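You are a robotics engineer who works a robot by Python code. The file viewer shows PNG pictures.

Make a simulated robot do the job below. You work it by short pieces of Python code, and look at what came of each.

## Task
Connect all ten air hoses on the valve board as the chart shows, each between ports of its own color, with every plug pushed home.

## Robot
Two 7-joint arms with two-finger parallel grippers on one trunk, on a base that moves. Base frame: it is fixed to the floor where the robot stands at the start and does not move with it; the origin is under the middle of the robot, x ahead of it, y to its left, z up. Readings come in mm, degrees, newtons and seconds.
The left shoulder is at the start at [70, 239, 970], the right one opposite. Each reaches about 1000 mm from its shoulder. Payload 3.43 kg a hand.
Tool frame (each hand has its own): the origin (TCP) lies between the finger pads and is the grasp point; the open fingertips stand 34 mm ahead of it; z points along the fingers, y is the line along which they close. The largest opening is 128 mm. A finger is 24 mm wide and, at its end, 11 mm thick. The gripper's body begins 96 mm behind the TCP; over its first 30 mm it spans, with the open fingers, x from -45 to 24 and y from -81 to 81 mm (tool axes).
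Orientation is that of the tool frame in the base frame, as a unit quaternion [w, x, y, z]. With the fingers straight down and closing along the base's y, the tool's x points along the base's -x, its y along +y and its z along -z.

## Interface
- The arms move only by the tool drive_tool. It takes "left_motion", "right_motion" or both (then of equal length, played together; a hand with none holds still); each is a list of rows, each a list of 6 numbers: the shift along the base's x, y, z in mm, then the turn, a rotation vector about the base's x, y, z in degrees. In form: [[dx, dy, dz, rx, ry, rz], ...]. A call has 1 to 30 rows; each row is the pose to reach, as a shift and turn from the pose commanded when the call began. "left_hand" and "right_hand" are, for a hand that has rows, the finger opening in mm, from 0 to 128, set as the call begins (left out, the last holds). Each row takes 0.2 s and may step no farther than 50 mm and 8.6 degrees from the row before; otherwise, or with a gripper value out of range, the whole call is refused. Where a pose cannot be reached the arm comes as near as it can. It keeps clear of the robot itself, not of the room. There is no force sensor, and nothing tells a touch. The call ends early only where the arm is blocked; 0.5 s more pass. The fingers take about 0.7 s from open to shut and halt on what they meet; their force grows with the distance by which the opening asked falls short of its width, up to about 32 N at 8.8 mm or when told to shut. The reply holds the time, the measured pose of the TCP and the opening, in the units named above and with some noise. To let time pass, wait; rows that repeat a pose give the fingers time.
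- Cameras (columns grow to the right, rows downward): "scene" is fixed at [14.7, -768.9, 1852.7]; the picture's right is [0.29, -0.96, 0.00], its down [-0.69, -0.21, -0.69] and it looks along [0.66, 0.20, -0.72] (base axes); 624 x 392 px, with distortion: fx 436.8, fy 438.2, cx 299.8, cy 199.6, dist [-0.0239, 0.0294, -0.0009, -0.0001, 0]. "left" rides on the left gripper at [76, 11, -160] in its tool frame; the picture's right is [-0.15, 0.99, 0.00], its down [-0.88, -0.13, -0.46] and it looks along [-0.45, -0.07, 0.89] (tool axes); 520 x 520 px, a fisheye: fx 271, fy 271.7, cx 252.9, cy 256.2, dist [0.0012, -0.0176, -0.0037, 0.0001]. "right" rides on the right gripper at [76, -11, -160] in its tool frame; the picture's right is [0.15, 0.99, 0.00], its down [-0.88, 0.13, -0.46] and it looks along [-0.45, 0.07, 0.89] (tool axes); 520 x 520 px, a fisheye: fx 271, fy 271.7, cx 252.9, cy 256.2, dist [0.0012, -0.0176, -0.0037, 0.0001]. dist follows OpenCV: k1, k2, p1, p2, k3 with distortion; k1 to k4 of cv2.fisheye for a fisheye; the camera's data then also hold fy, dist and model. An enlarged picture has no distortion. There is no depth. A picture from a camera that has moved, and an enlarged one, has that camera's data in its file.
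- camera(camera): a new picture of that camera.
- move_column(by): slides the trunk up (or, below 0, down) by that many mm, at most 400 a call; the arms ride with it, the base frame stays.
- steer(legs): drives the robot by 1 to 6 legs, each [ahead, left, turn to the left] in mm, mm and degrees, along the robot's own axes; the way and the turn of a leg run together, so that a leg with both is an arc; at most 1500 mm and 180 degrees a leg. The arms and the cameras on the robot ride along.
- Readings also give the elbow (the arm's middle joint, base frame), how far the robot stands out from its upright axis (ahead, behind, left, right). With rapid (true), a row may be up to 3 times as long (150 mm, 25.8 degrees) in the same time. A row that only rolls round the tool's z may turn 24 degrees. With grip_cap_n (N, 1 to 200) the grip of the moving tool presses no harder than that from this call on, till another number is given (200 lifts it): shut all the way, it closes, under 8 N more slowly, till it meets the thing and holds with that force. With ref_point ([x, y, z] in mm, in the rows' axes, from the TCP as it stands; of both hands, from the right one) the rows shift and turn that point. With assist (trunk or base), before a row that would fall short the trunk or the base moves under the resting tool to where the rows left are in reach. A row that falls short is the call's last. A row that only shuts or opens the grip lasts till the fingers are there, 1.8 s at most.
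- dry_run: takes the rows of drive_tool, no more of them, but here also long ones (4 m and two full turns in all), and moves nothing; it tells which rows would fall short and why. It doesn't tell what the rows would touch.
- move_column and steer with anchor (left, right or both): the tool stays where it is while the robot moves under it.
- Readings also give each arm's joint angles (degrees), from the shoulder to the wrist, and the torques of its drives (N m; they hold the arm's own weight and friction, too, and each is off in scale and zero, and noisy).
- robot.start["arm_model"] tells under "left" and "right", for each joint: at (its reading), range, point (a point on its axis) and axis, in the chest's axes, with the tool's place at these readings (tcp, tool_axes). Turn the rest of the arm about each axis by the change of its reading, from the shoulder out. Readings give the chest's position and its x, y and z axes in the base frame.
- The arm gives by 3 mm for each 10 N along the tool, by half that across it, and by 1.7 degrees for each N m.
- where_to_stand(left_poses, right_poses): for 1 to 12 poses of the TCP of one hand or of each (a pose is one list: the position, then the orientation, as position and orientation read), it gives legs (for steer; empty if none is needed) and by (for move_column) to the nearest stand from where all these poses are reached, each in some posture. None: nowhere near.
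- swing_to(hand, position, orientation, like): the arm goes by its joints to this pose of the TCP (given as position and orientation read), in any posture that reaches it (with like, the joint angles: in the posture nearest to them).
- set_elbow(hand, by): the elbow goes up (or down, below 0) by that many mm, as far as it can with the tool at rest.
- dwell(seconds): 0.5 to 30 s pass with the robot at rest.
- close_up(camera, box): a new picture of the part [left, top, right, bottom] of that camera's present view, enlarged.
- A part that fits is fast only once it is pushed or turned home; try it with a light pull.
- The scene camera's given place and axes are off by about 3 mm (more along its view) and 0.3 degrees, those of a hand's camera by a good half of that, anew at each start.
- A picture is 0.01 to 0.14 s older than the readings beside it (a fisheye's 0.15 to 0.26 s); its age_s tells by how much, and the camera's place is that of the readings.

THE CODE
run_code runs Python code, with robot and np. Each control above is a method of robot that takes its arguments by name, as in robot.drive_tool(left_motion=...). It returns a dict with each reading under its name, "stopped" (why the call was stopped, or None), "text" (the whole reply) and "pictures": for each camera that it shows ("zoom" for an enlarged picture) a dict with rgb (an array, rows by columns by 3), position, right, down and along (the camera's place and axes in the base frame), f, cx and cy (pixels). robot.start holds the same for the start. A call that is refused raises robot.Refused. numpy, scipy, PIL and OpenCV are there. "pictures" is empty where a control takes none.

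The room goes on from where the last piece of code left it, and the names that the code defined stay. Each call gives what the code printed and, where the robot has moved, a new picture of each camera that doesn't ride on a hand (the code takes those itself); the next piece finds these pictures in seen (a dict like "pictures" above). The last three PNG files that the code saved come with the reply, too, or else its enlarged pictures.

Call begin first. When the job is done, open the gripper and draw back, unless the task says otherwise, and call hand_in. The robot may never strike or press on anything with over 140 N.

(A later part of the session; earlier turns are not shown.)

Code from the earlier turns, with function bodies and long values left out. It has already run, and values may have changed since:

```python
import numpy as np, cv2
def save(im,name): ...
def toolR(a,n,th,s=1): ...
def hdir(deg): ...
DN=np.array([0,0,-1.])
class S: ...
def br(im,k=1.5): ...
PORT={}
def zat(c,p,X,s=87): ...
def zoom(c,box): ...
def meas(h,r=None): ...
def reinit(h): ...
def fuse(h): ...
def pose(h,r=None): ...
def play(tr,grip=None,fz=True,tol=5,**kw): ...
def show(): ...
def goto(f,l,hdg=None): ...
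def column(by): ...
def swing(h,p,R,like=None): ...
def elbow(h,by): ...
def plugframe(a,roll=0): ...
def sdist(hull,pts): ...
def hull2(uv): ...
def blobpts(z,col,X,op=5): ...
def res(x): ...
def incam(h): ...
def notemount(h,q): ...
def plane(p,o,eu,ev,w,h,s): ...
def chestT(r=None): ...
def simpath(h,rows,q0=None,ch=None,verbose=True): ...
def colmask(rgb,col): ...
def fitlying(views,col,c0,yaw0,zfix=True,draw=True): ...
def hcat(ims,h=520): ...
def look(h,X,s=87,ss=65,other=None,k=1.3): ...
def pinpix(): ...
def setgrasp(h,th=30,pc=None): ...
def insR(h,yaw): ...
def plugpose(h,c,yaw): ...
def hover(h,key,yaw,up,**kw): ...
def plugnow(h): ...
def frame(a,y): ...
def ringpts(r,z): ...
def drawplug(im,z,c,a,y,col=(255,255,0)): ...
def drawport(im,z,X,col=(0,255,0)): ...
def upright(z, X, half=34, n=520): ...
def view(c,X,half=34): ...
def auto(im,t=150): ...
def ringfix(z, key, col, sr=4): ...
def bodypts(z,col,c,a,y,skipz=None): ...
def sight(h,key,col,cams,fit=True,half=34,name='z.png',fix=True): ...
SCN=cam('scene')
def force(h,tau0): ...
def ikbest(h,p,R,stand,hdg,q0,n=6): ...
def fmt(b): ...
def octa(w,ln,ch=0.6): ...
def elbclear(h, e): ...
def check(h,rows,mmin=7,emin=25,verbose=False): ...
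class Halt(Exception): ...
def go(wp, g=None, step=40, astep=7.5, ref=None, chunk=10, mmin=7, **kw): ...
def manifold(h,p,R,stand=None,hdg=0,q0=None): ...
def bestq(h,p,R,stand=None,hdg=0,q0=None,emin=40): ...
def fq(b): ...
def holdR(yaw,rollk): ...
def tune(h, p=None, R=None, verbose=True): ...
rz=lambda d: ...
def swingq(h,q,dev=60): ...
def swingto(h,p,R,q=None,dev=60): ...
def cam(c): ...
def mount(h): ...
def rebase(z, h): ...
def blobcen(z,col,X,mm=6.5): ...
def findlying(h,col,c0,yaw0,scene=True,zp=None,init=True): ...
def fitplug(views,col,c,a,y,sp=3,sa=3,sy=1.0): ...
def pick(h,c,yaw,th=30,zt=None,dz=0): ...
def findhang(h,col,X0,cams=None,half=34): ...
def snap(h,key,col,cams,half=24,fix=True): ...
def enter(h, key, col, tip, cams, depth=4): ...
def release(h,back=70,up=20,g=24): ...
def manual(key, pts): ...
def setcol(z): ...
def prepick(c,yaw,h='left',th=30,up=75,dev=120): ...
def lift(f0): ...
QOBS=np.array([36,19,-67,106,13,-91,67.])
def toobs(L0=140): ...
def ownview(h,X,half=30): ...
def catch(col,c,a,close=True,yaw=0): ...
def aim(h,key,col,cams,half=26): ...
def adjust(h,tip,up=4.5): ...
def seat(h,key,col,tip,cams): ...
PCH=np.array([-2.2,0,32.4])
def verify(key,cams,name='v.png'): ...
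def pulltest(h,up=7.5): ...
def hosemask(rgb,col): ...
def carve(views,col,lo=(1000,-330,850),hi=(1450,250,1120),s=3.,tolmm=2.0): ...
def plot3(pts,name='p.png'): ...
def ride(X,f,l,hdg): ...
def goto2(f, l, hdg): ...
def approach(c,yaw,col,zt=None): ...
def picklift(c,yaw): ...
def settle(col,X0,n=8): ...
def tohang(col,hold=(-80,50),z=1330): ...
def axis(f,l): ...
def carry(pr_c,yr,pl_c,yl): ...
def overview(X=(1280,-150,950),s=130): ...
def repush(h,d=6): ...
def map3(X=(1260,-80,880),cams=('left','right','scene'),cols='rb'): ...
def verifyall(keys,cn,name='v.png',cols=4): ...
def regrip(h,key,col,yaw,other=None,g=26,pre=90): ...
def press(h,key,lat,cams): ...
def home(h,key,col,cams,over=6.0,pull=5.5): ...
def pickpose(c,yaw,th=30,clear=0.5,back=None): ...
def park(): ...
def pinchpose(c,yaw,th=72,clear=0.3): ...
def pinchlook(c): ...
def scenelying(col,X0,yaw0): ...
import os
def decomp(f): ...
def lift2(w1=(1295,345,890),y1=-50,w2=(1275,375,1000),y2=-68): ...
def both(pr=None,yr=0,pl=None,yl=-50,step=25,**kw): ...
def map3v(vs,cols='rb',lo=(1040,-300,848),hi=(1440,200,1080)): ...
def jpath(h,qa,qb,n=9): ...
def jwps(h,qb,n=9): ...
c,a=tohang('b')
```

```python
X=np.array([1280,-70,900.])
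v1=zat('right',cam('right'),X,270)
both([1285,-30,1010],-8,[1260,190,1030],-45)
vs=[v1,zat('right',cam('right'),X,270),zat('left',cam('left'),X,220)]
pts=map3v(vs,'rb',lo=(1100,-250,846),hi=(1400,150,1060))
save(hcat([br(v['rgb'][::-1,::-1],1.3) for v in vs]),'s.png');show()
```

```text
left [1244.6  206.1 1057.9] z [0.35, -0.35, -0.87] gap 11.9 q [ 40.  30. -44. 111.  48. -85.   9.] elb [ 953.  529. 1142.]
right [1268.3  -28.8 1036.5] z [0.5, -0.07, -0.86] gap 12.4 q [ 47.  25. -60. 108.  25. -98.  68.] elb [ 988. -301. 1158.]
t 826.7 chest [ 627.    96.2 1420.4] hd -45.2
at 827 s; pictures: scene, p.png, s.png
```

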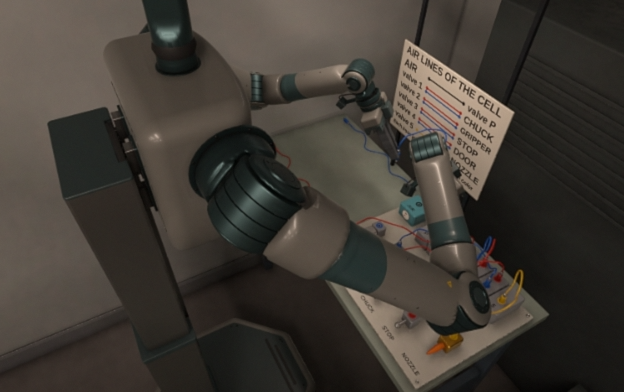

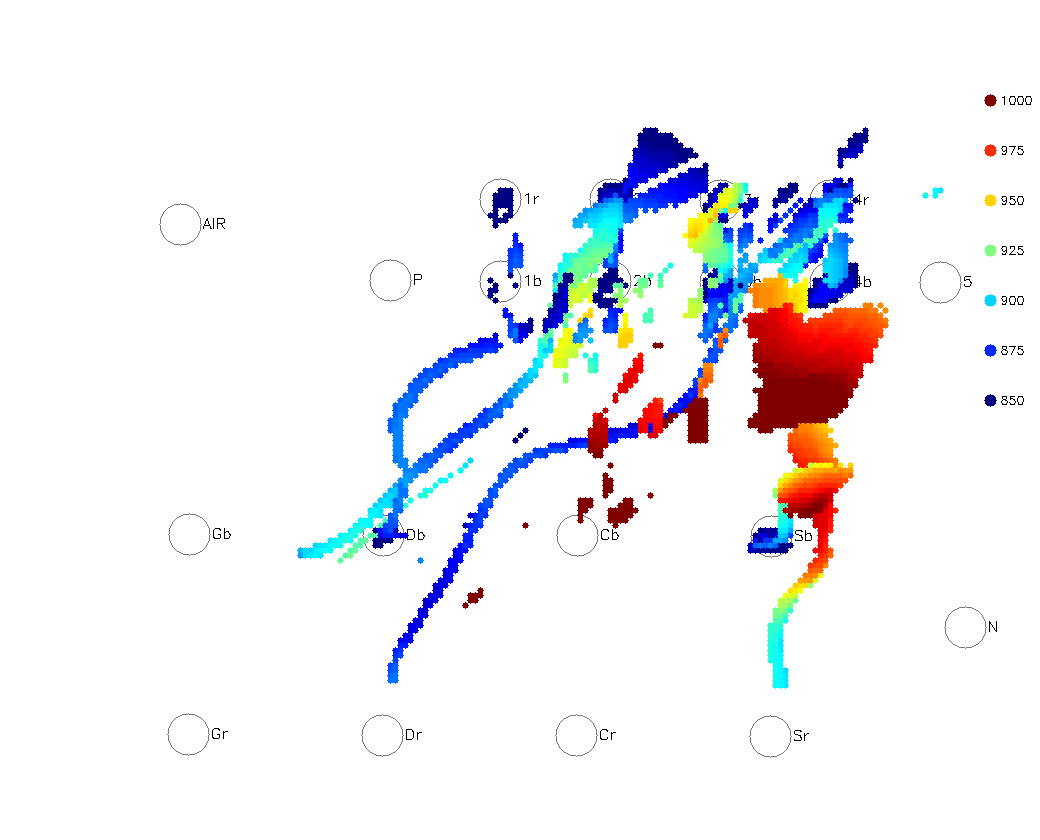

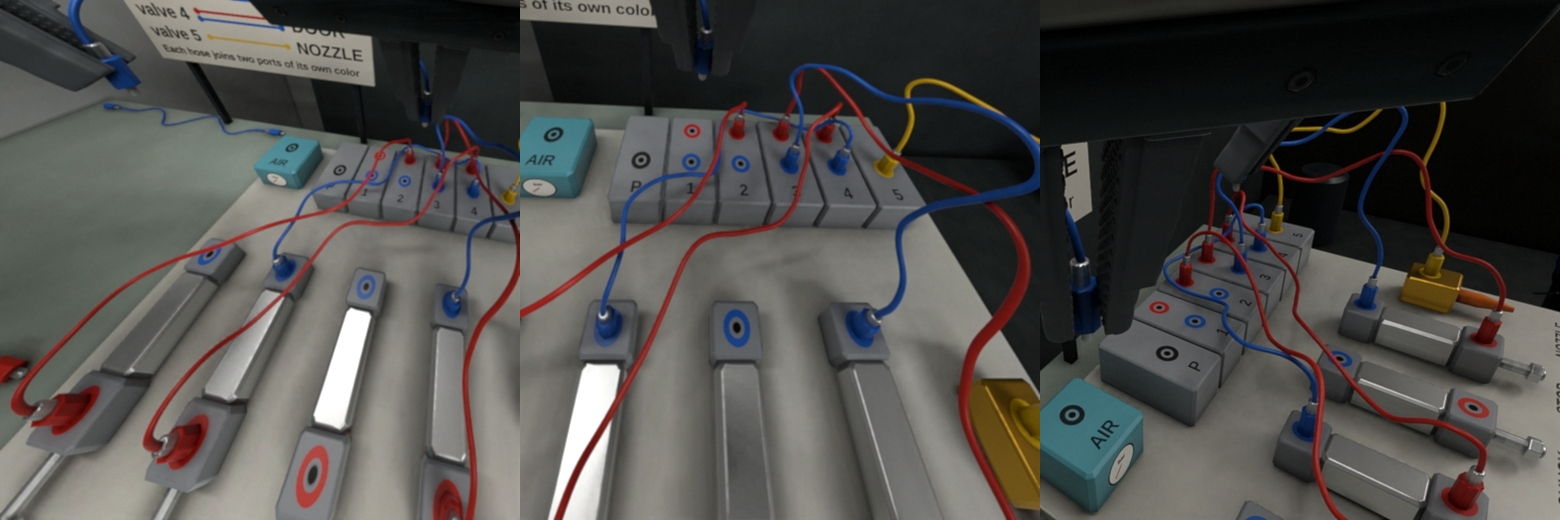

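```python
X=PORT['2b']
both([1295,-92,990],-10,[1275,165,1010],-48)
both([1303,-94,900],-10,[1285,140,990],-48,step=15)
both(X+[0,0,22+9],-10,step=10)
aim('right','2b','b',['right','left']);os.replace('z.png','e.png');overview((1280,-60,900),110);show()
```

```text
right ring 0.78 hole px [265. 380.]
left ring 0.7 hole px [251. 395.]
cmd tip [ 0.1 -0.6  9.1]
left [1272.3  154.9 1016.2] z [0.34, -0.37, -0.87] gap 11.9 q [ 41.  24. -48. 101.  45. -80.   4.] elb [ 970.  486. 1130.]
right [1291.7  -85.   900.6] z [0.49, -0.09, -0.87] gap 12.4 q [ 39.  28. -61.  93.  19. -78.  65.] elb [ 948. -319. 1124.]
t 830.9 chest [ 626.1   95.8 1419.8] hd -45.1
at 831 s; pictures: scene, e.png, s.png
```

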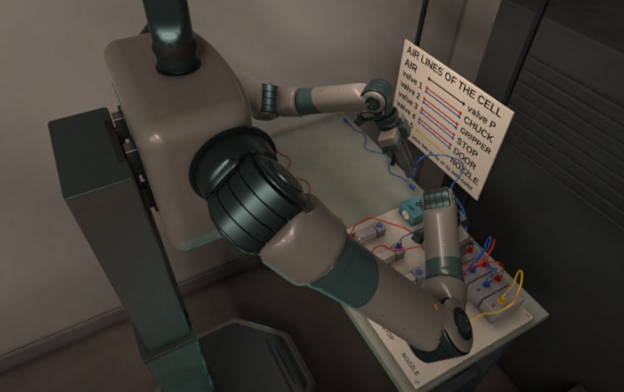

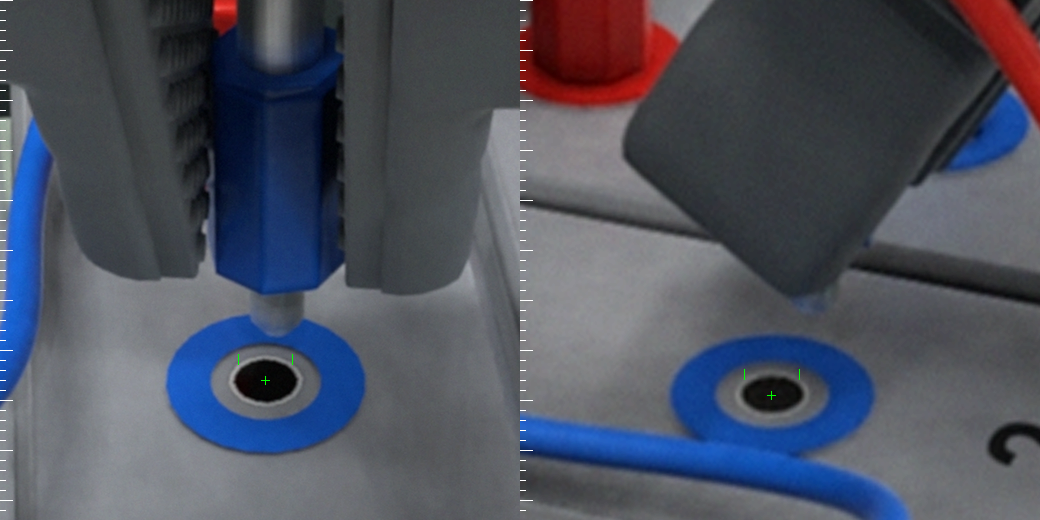

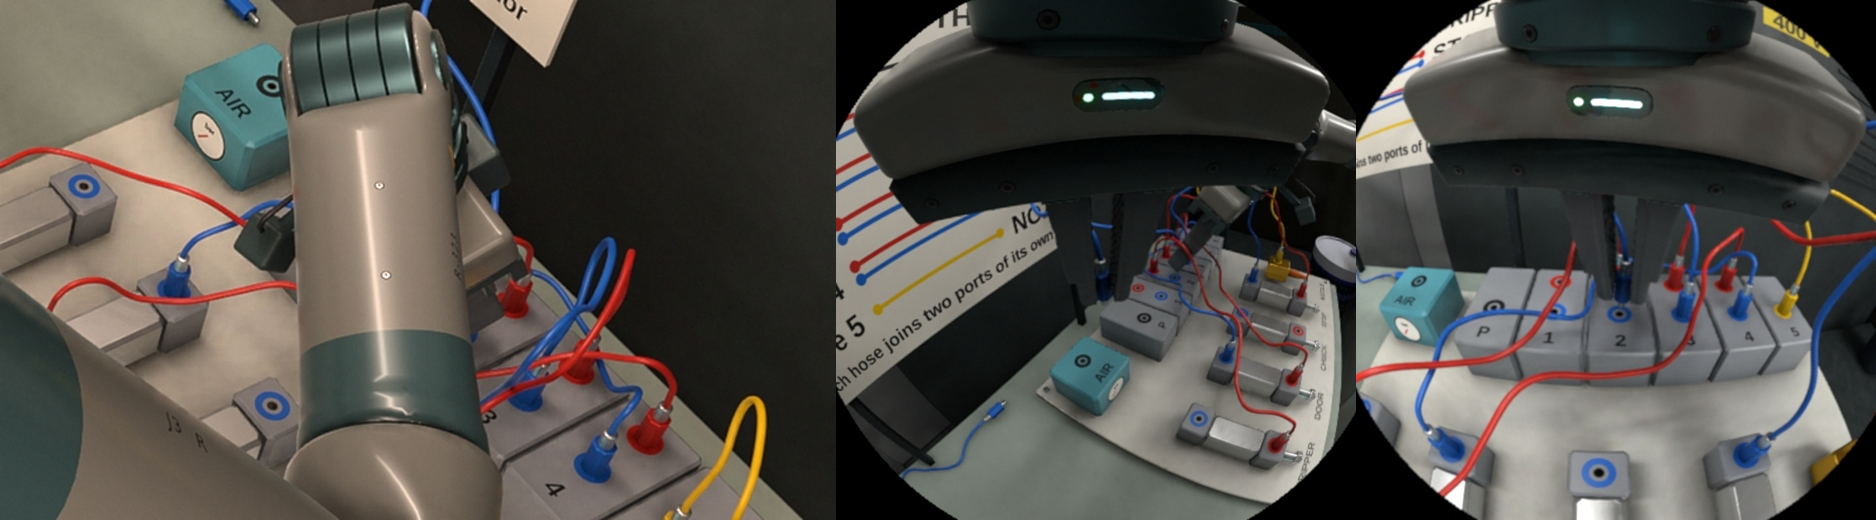

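```python
tip=manual('2b',[(276,338,266,381),(813,315,772,395)])
adjust('right',tip,4.5);aim('right','2b','b',['right','left'])
```

```text
tip [-4.2 -0.6 11. ] [0.1, 0.1]
right ring 0.8 hole px [257. 371.]
left ring 0.58 hole px [249. 394.]
cmd tip [ 4.3 -0.   2.6]
at 832 s; pictures: scene, z.png
```

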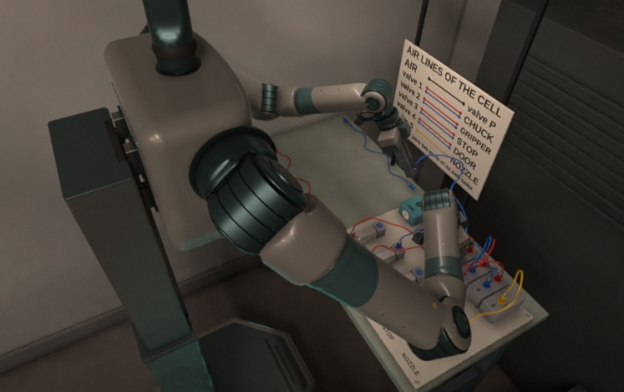

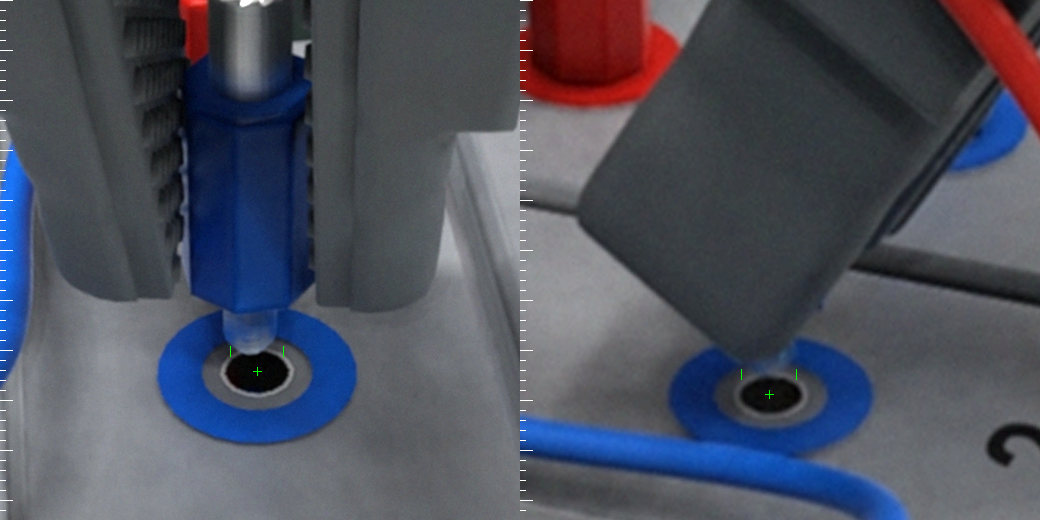

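```python
tip=manual('2b',[(249,353,258,372),(770,373,771,395)])
seat('right','2b','b',tip,['right','left'])
```

```text
tip [-0.2  0.9  4. ] [0.04, 0.04]
enter: meas-cmd [-0.1  0.   1.1] force [ 0.5  3.4 -4.5]
push: meas-cmd [-0.9 -0.5  6.2] force [  3.6   3.3 -11. ] gap 12.4
pull: moved [ 0.6 -0.1  0.3] force [-0.2  1.9  8.3]
push2: moved [0.1 0.1 0. ] force [  7.    4.2 -10.6]
face in tool [ 6.4  0.7 39.3] expected [ 3.8  0.  42.8]
at 839 s; pictures: scene, e.png, z.png
```

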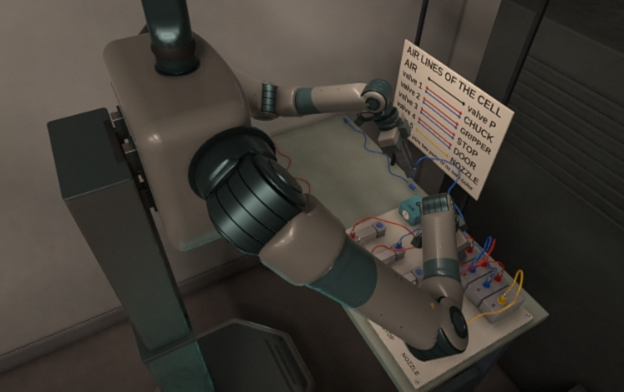

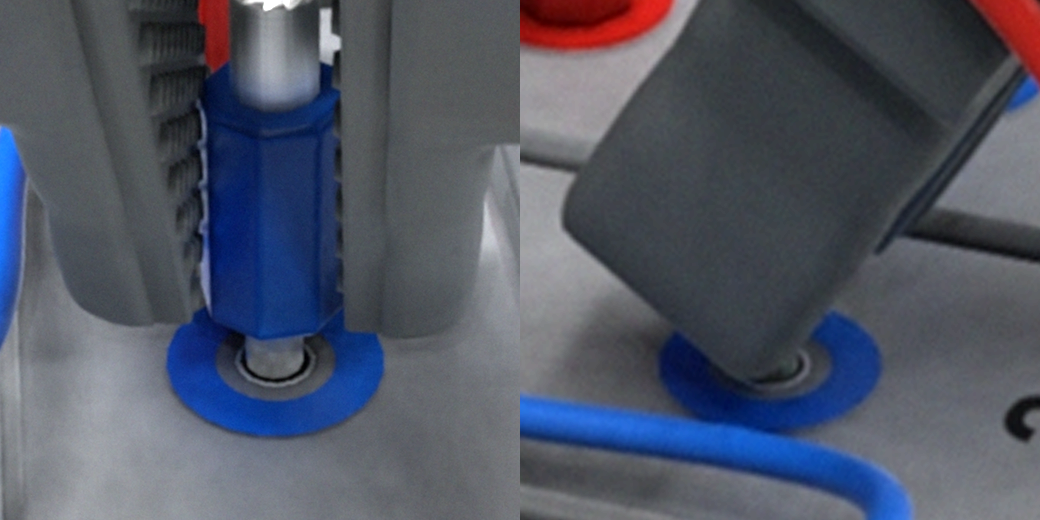

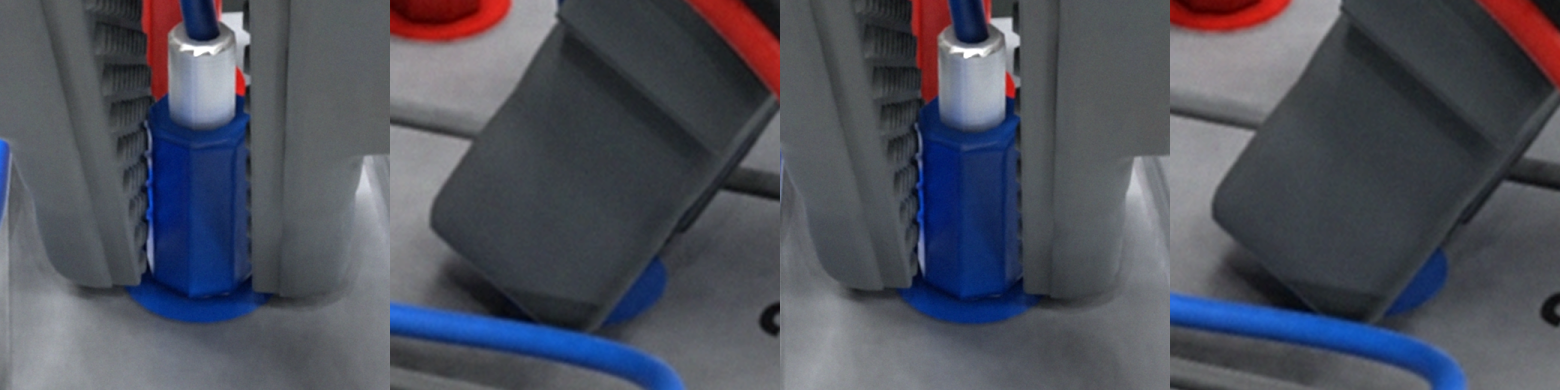

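```python
release('right',back=60,up=25,g=24)
verifyall(['2b','2r','3b','3r'],'right','v.png');verifyall(['2b','2r','3b','3r'],'left','w.png')
go({'right':[([1190,-110,1070],toolR(DN,hdir(5),42))]})
overview((1240,0,900),120);show()
```

```text
left [1272.9  154.  1016.3] z [0.33, -0.37, -0.87] gap 11.9 q [ 41.  24. -48. 100.  45. -80.   4.] elb [ 970.  486. 1130.]
right [1194.4 -109.6 1069.2] z [0.67, 0.06, -0.74] gap 24.3 q [ 39.  46. -60. 131.  20. -85.  64.] elb [ 904. -431. 1182.]
t 843.1 chest [ 626.2   95.2 1419.2] hd -45.1
at 843 s; pictures: scene, v.png, w.png, s.png
```

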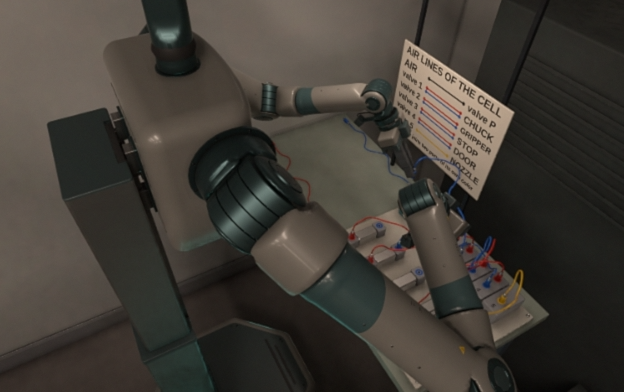

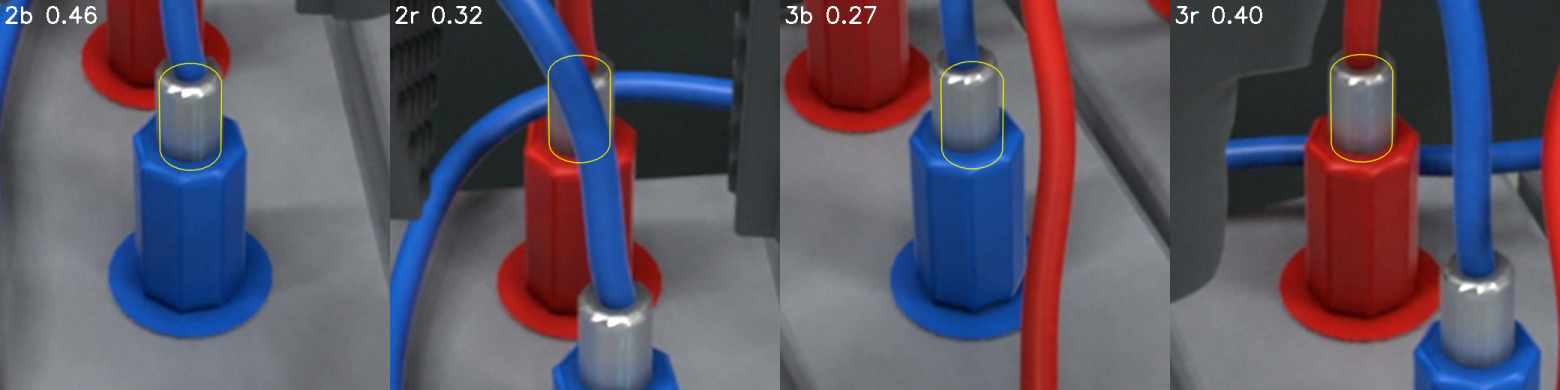

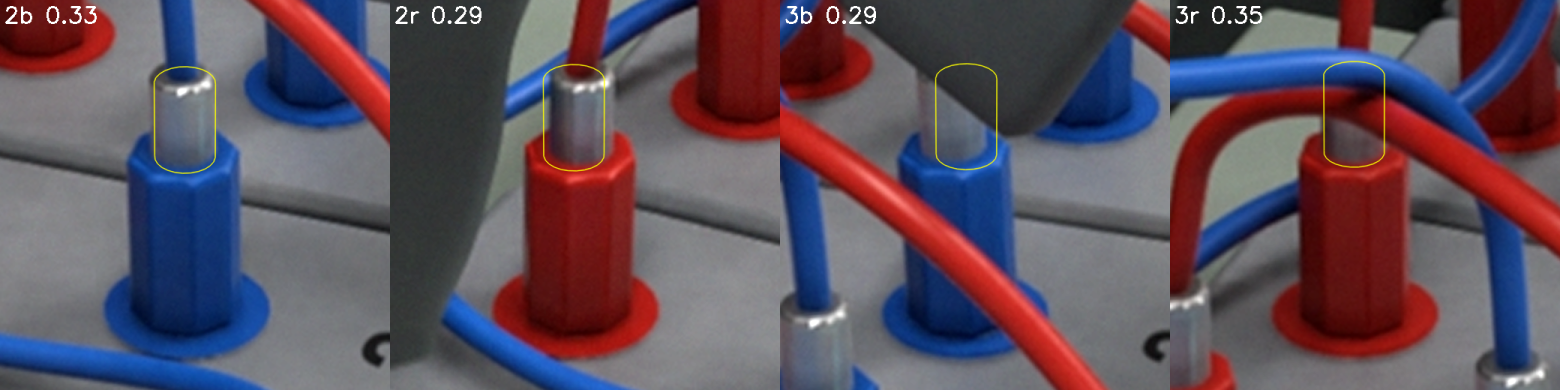

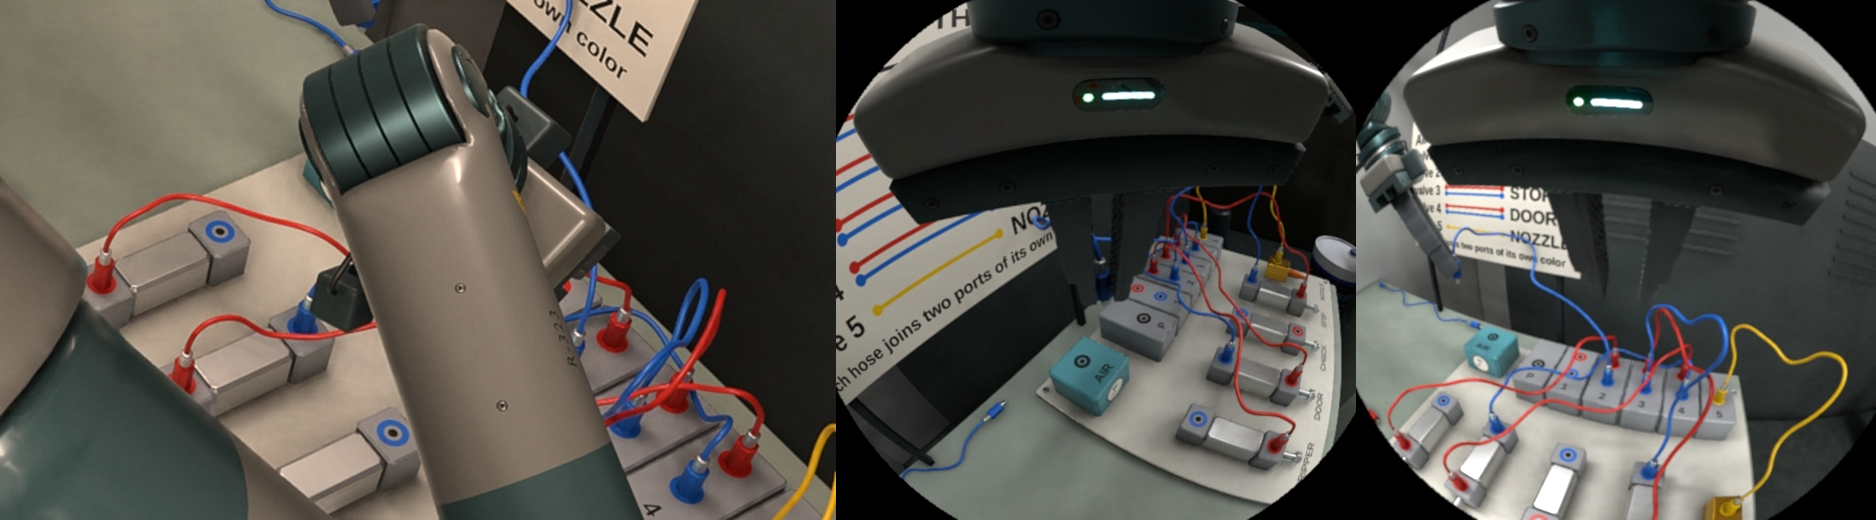

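```python
go({'right':[([1110,-170,1070],toolR(DN,hdir(45),45)),([1035,-120,985],toolR(DN,hdir(60),48))]},g={'right':100},mmin=5)
X=PORT['Gb']
go({'left':[plugpose('left',[1190,135,950],-50)]},ref=dict(S.pc),step=25)
go({'left':[plugpose('left',X+[0,0,22+8],-50)]},ref=dict(S.pc),step=14)
aim('left','Gb','b',['left','right']);os.replace('z.png','e.png');overview((1240,30,900),120);show()
```

```text
left ring 0.79 hole px [261. 384.]
right ring 0.55 hole px [262. 417.]
cmd tip [ 0.  -0.4  7.7]
left [1169.9  138.9  883.5] z [0.32, -0.38, -0.87] gap 11.9 q [ 26.  25. -54. 104.  33. -68.   5.] elb [ 885.  493. 1070.]
right [1032.4 -120.1  986.1] z [0.37, 0.64, -0.67] gap 100.3 q [ 29.  71. -74. 130.  41. -23.   8.] elb [ 781. -537. 1274.]
t 849.8 chest [ 624.9   94.8 1419.3] hd -45.1
at 850 s; pictures: scene, e.png, s.png
```

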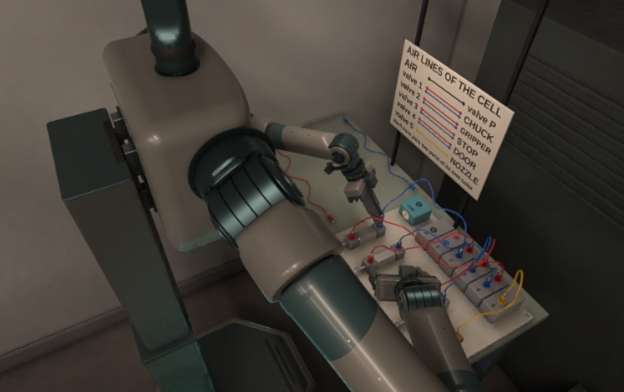

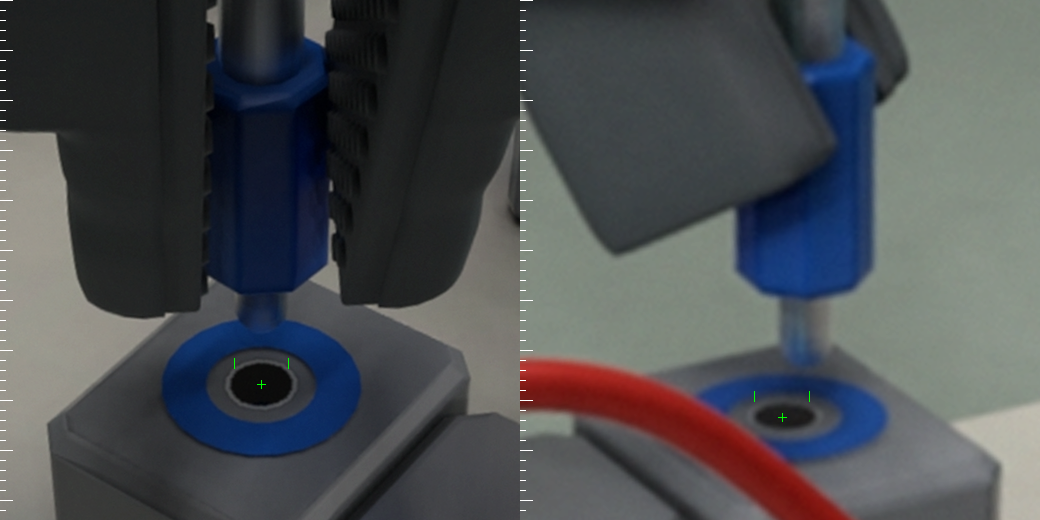

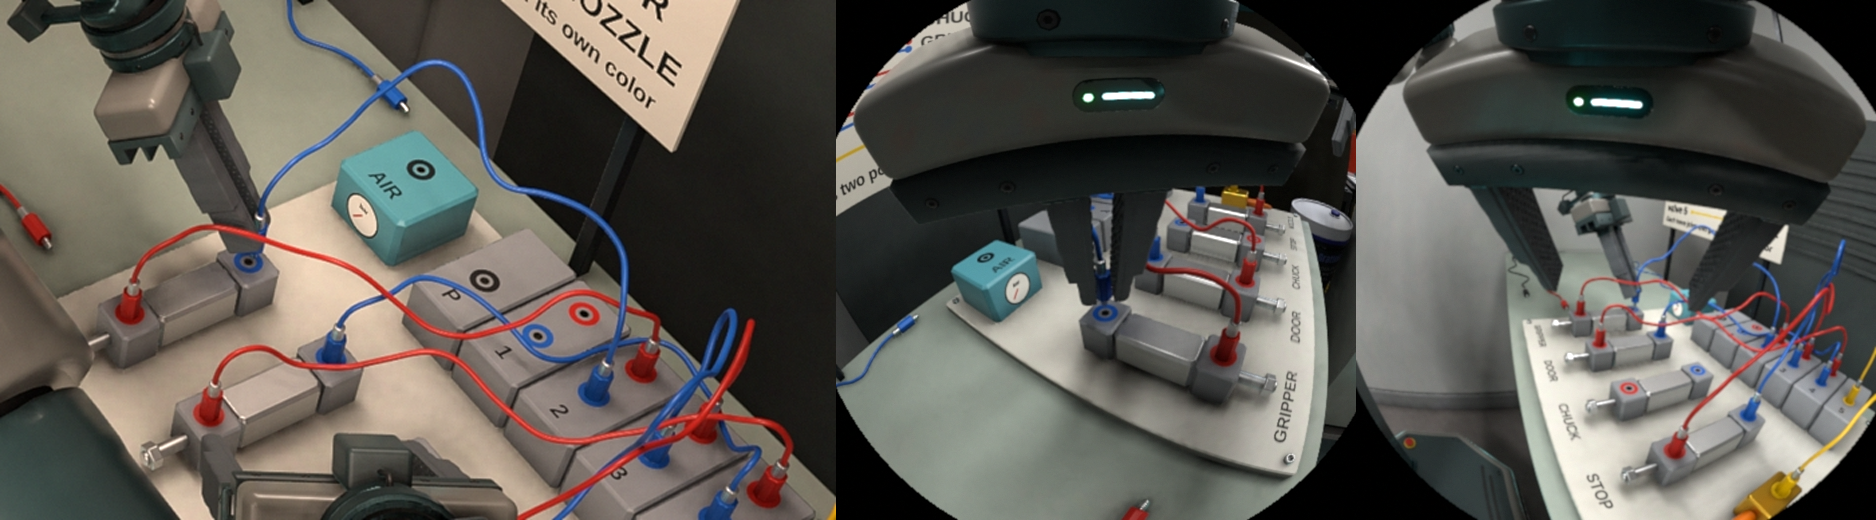

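```python
tip=manual('Gb',[(261,334,261,384),(804,367,783,417)])
adjust('left',tip,4.5);aim('left','Gb','b',['left','right'])
```

```text
tip [ 1.3 -1.8  6.1] [0.1, 0.1]
left ring 0.72 hole px [256. 390.]
right ring 0.53 hole px [260. 415.]
cmd tip [-1.3  1.3  6.1]
at 851 s; pictures: scene, z.png
```

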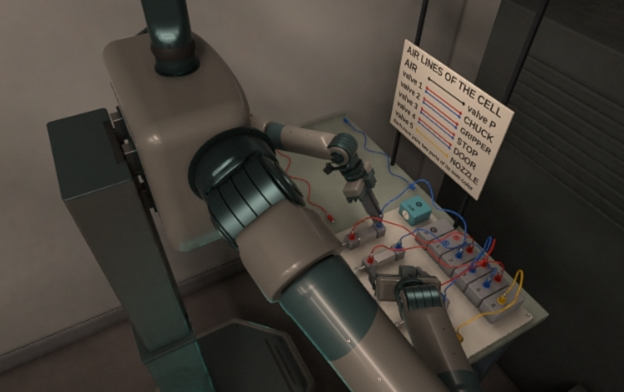

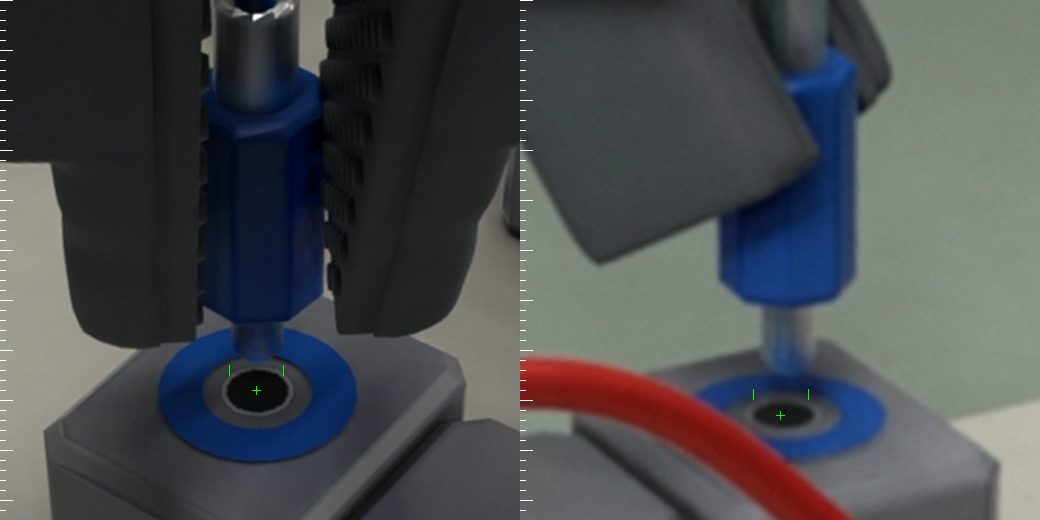

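```python
tip=manual('Gb',[(256,364,257,391),(788,376,782,415)])
seat('left','Gb','b',tip,['left','right'])
```

```text
tip [ 0.4 -0.3  4.5] [0.16, 0.16]
enter: meas-cmd [ 0.5 -1.1  0.6] force [ 0.6 -0.8 -5.3]
push: meas-cmd [ 1.4 -0.9  6.4] force [  0.8  -2.2 -14.4] gap 11.9
pull: moved [ 0.1 -1.2  1. ] force [-3.4  4.2  8.8]
push2: moved [-1.4 -0.1  0.3] force [  4.8  -2.1 -19.7]
face in tool [ 1.7  1.  46. ] expected [ 1.7  0.  43.7]
at 857 s; pictures: scene, e.png, z.png
```

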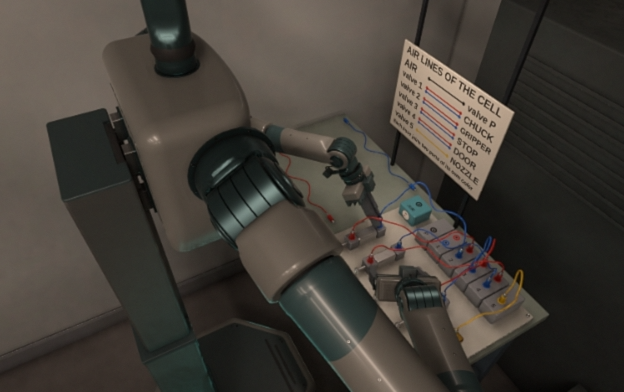

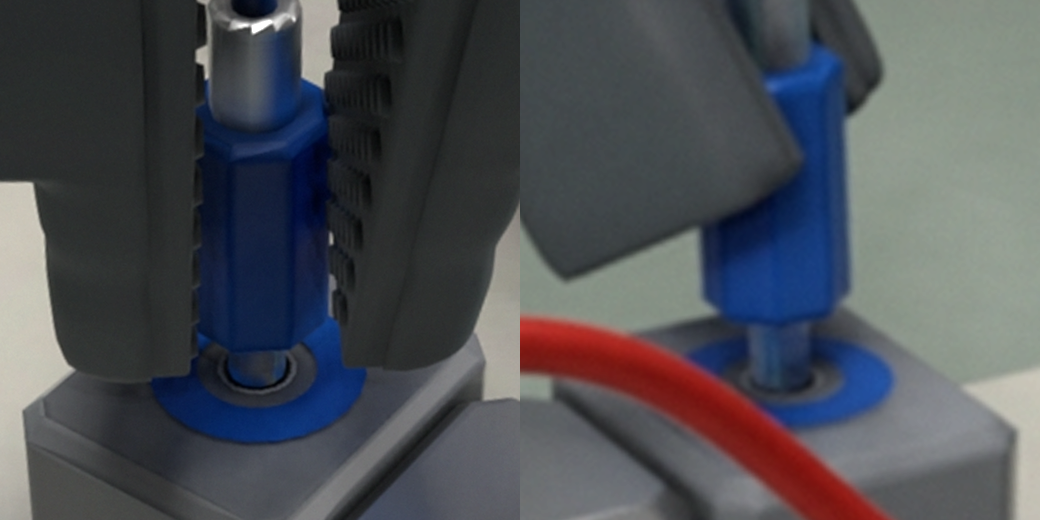

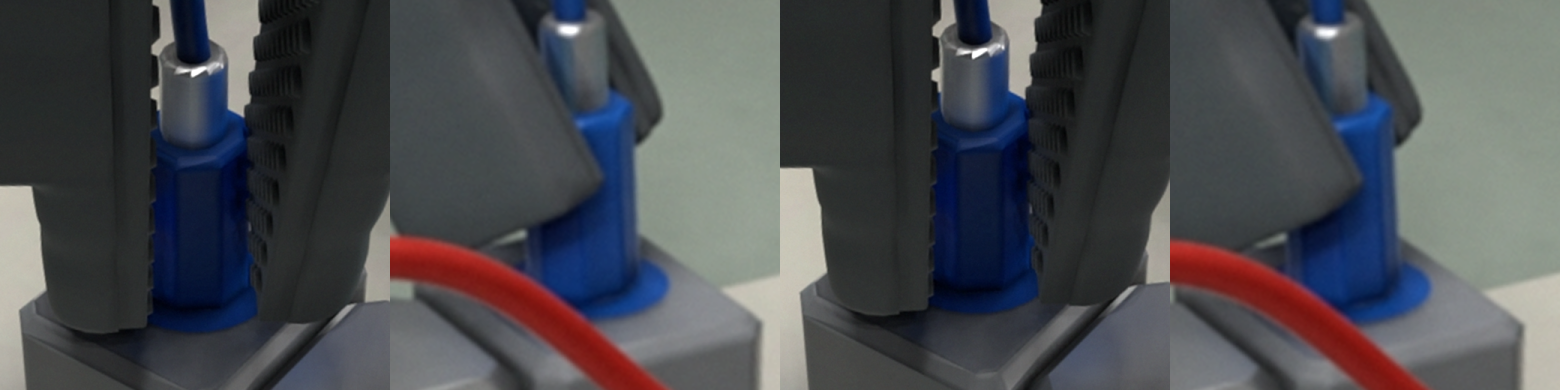

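```python
release('left',back=80,up=30)
verifyall(['Gb','Gr','Db','Dr'],'right')
go({'left':[([1190,260,1030],toolR(DN,hdir(-50),38))]},g={'left':60})
X=np.array([1280,20,920.])
vs=[zat('right',cam('right'),X,200),zat('left',cam('left'),X,220),zat('scene',SCN,X,120)]
pts=map3v(vs,'b',lo=(1150,-110,846),hi=(1420,200,1080))
save(hcat([br(v['rgb'][::-1,::-1],1.3) for v in vs[:2]]+[br(vs[2]['rgb'])]),'s.png');show()
```

```text
left [1191.8  261.2 1030.3] z [0.4, -0.47, -0.79] gap 59.9 q [ 28.  43. -41. 119.  52. -68.   1.] elb [ 868.  613. 1145.]
right [1034.4 -118.9  987.3] z [0.37, 0.64, -0.67] gap 100.3 q [ 29.  71. -74. 130.  41. -23.   8.] elb [ 780. -536. 1275.]
t 861.6 chest [ 625.    95.7 1420. ] hd -45.1
at 862 s; pictures: scene, v.png, p.png, s.png
```

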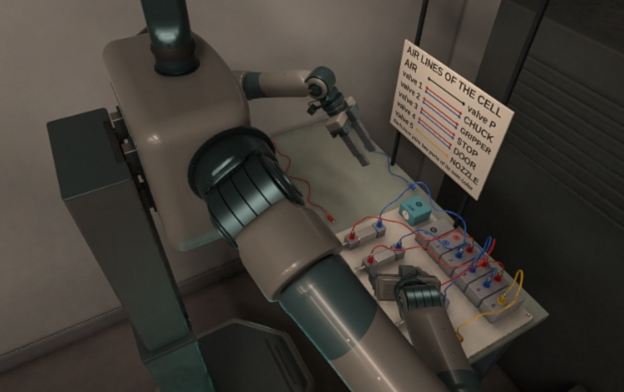

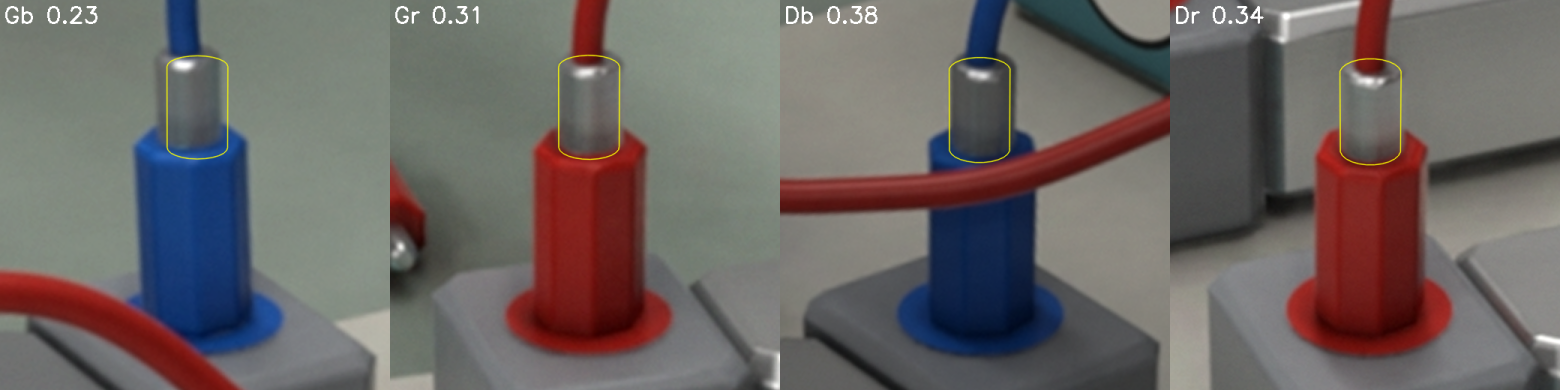

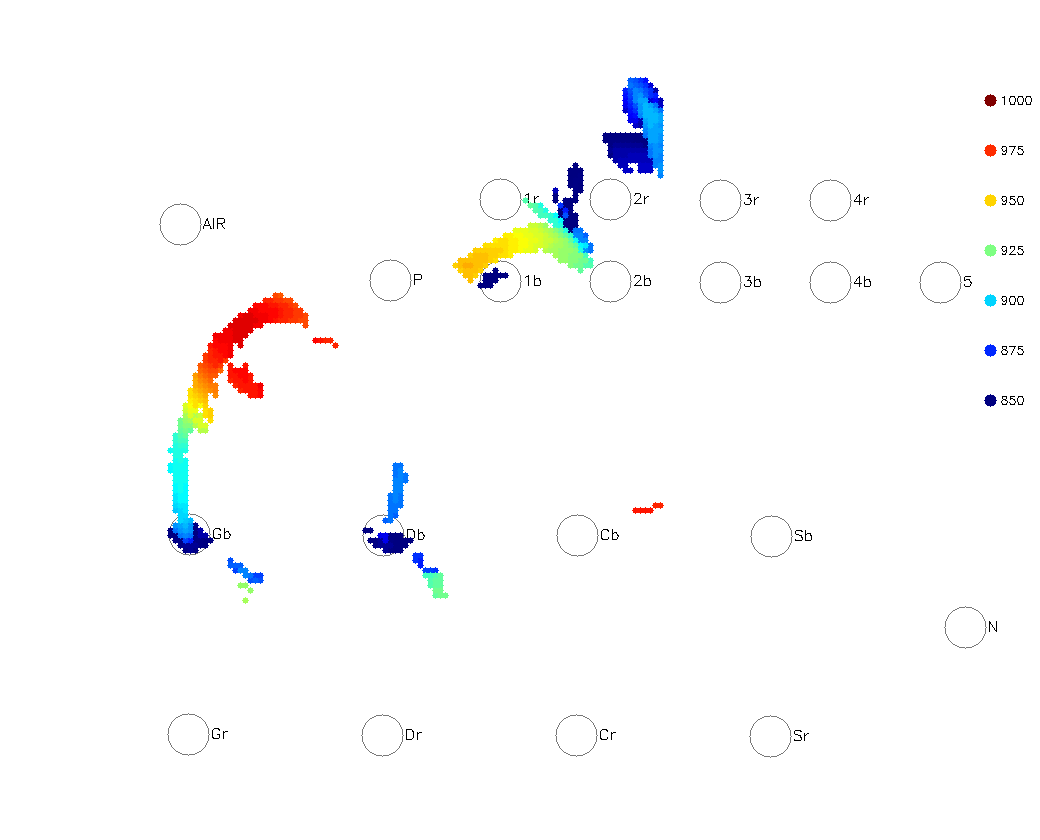

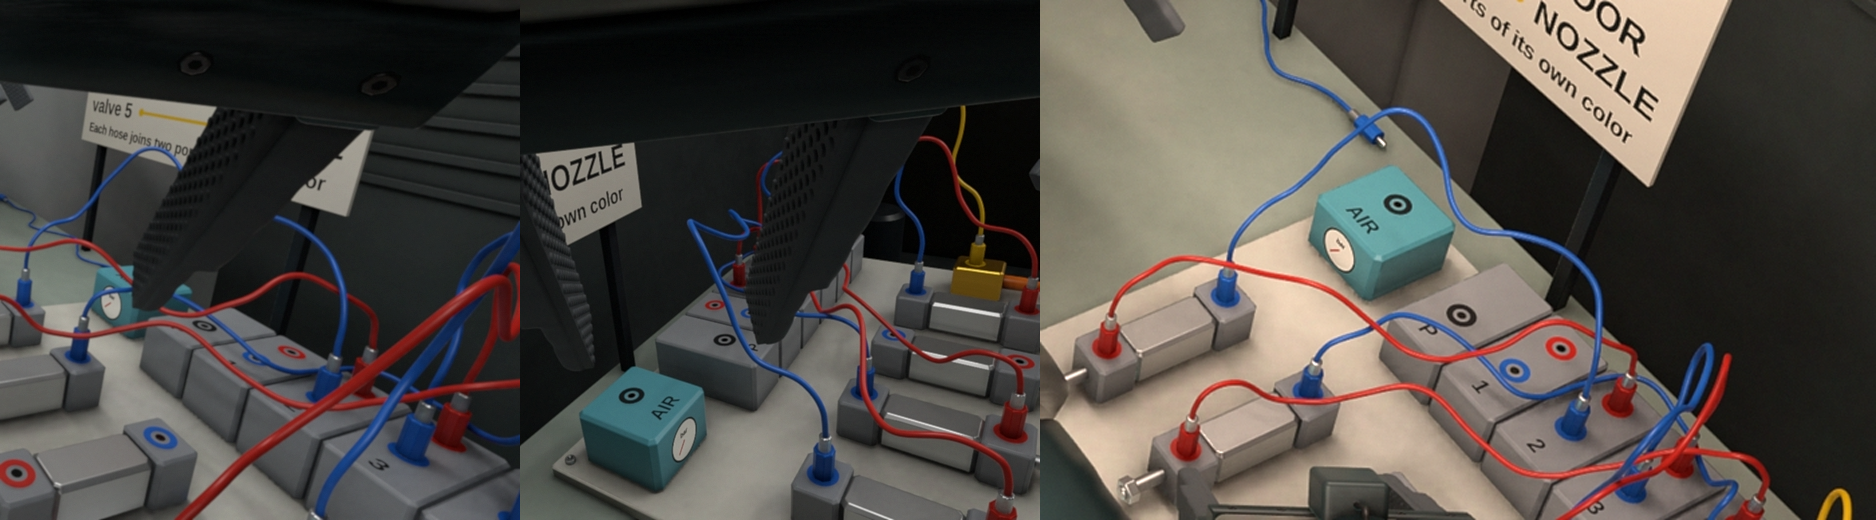

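```python
go({'right':[([1090,-190,1090],toolR(DN,hdir(45),50)),([1220,-300,1230],toolR(DN,hdir(10),70))]},g={'right':40},mmin=5)
go({'left':[([1220,160,1090],toolR(DN,hdir(-55),38))]},g={'left':24})
elbow('left',-60);show()
goto2(615,190,-45.5);setcol(1400);show()
r_=scenelying('r',[1085,250],-90)
```

```text
left [1218.5  159.  1087.3] z [0.35, -0.51, -0.79] gap 23.7 q [ 31.  21. -31. 116.  46. -90.  -6.] elb [ 927.  475. 1089.]
right [1218.3 -301.8 1230.3] z [0.93, 0.17, -0.34] gap 40.1 q [ 30.  82. -46. 132.   8. -39.  76.] elb [ 749. -563. 1360.]
t 867.2 chest [ 625.4   95.2 1418.9] hd -45.1
left [1210.1  259.6 1069.3] z [0.36, -0.5, -0.79] gap 23.7 q [ 31.  21. -31. 116.  46. -90.  -6.] elb [ 918.  575. 1072.]
right [1213.5 -203.6 1211.1] z [0.93, 0.17, -0.34] gap 40.1 q [ 29.  82. -46. 132.   7. -39.  76.] elb [ 746. -464. 1343.]
t 870.4 chest [ 618.7  191.6 1403. ] hd -44.9
[1086.8  254.4  785.5] -89.55372482132672
at 870 s; pictures: scene, v.png
```

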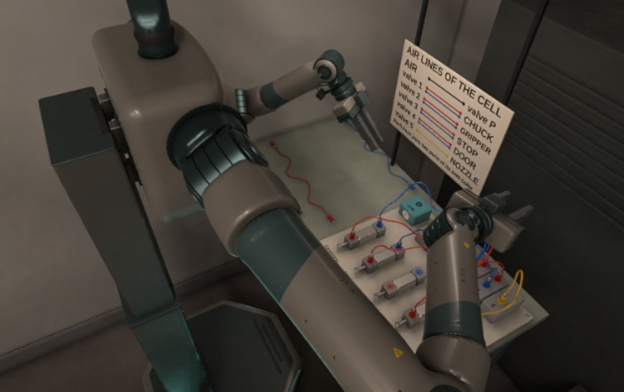

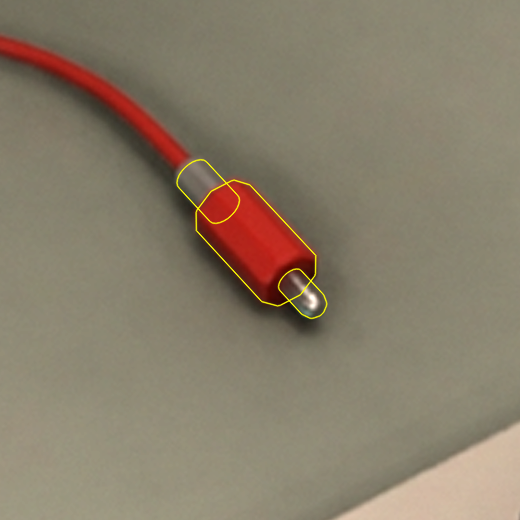

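```python
c,yaw=approach(r_[0],-90,'r')
```

```text
m=25 q=[  4.  13.  -4.  94.  73. -90.  98.] elb=[749. 529. 989.] | at plug m=25 q=[  5.   5.   1.  81.  65. -90.  86.] elb=[754. 472. 981.]
left [1085.3  295.   846.9] z [-0.0, -0.87, -0.5] gap 23.7 q [  4.  12.  -5.  89.  72. -87.  94.] elb [747. 522. 981.]
right [1214.  -203.8 1211. ] z [0.93, 0.17, -0.34] gap 40.1 q [ 30.  82. -46. 132.   8. -39.  75.] elb [ 745. -467. 1341.]
t 874.6 chest [ 617.2  192.7 1400.6] hd -44.9
plug [1086.9  252.4  785.5] -89.6
at 875 s; pictures: scene, z.png
```

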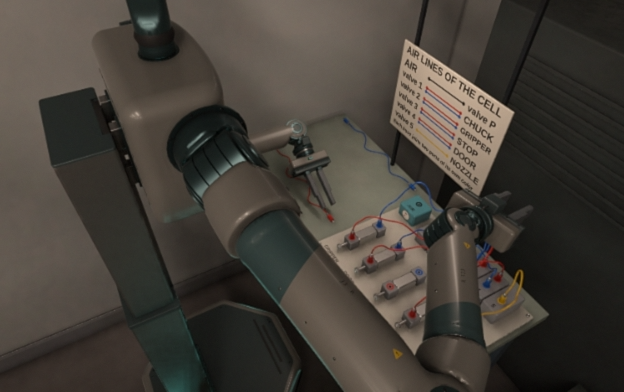

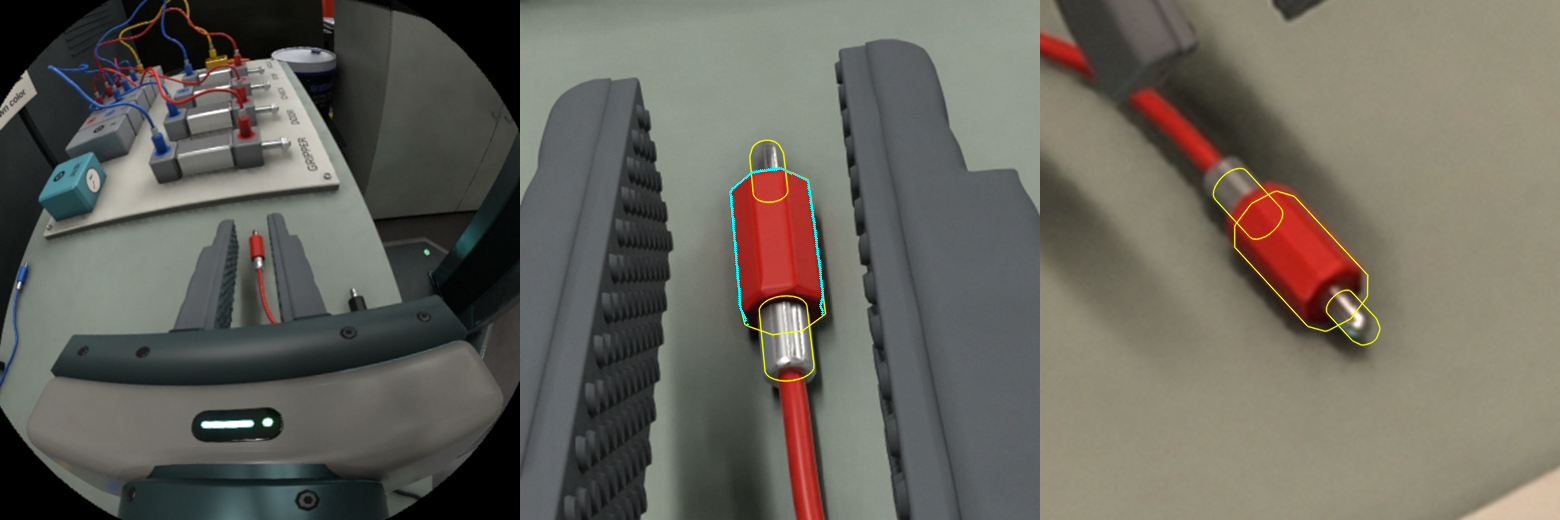

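```python
picklift(c+[0,1.0,0],yaw)
decomp(settle);decomp(findhang);print(QOBS,PCH)
```

```text
gap 11.7 pc [-4.3  0.  33.3]
left [1285.2  307.5 1329.3] z [0.7, -0.67, -0.25] gap 11.6 q [ 32.  11.  -3. 122.  49. -79. 104.] elb [ 940.  515. 1108.]
right [1212.3 -203.8 1260.8] z [0.93, 0.16, -0.34] gap 40.1 q [ 30.  83. -46. 132.   8. -39.  76.] elb [ 745. -466. 1390.]
t 886.4 chest [ 618.7  192.2 1446.9] hd -44.9
## settle (col, X0, n=8)
cam + NULL 'right' () ->q None ->last ->h
range + NULL n () ->i
upd + NULL robot dwell + NULL|self i 0.9 2 ('seconds',) () zat + NULL 'right' 110 () ->z blobcen + NULL np array + NULL|self X0 float () () ->u, h append + NULL|self u round + NULL|self 1 () tolist + NULL|self () ()
i 2 bool(>=) np ptp + NULL|self h -3 None 0 ('axis',) max + NULL|self () 2 bool(<)
print + NULL h ()
## findhang (h, col, X0, cams=None, half=34)
np array + NULL|self X0 float () ->X0 cam + NULL h () ->q zat + NULL X0 120 () ->zA zat + NULL 'scene' SCN X0 64 () ->zS
tri + NULL zA blobcen + NULL X0 () zS blobcen + NULL X0 () () ->X, e print + NULL 'tri' ()
view + NULL half () view + NULL 'scene' () ->vs
X DN copy + NULL|self () pose + NULL h () 1 [] None None 1 [] ->y, a ->c
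range + NULL 3 () ->it fitplug + NULL y 5 8 8 ('sp', 'sa', 'sy') ->c, a ->y, pts
->ims
vs ->v
auto + NULL v 'rgb' [] () ->im drawplug + NULL im v y (0, 255, 255) () ims append + NULL|self im ()
save + NULL hcat + NULL ims br + NULL q 'rgb' [] None None -1 None None -1 [] 1.3 () <+> () 'z.png' () print + NULL c np degrees + NULL|self a () ()
[ 36.  19. -67. 106.  13. -91.  67.] [-2.2  0.  32.4]
at 887 s; pictures: scene, g.png, s.png
```

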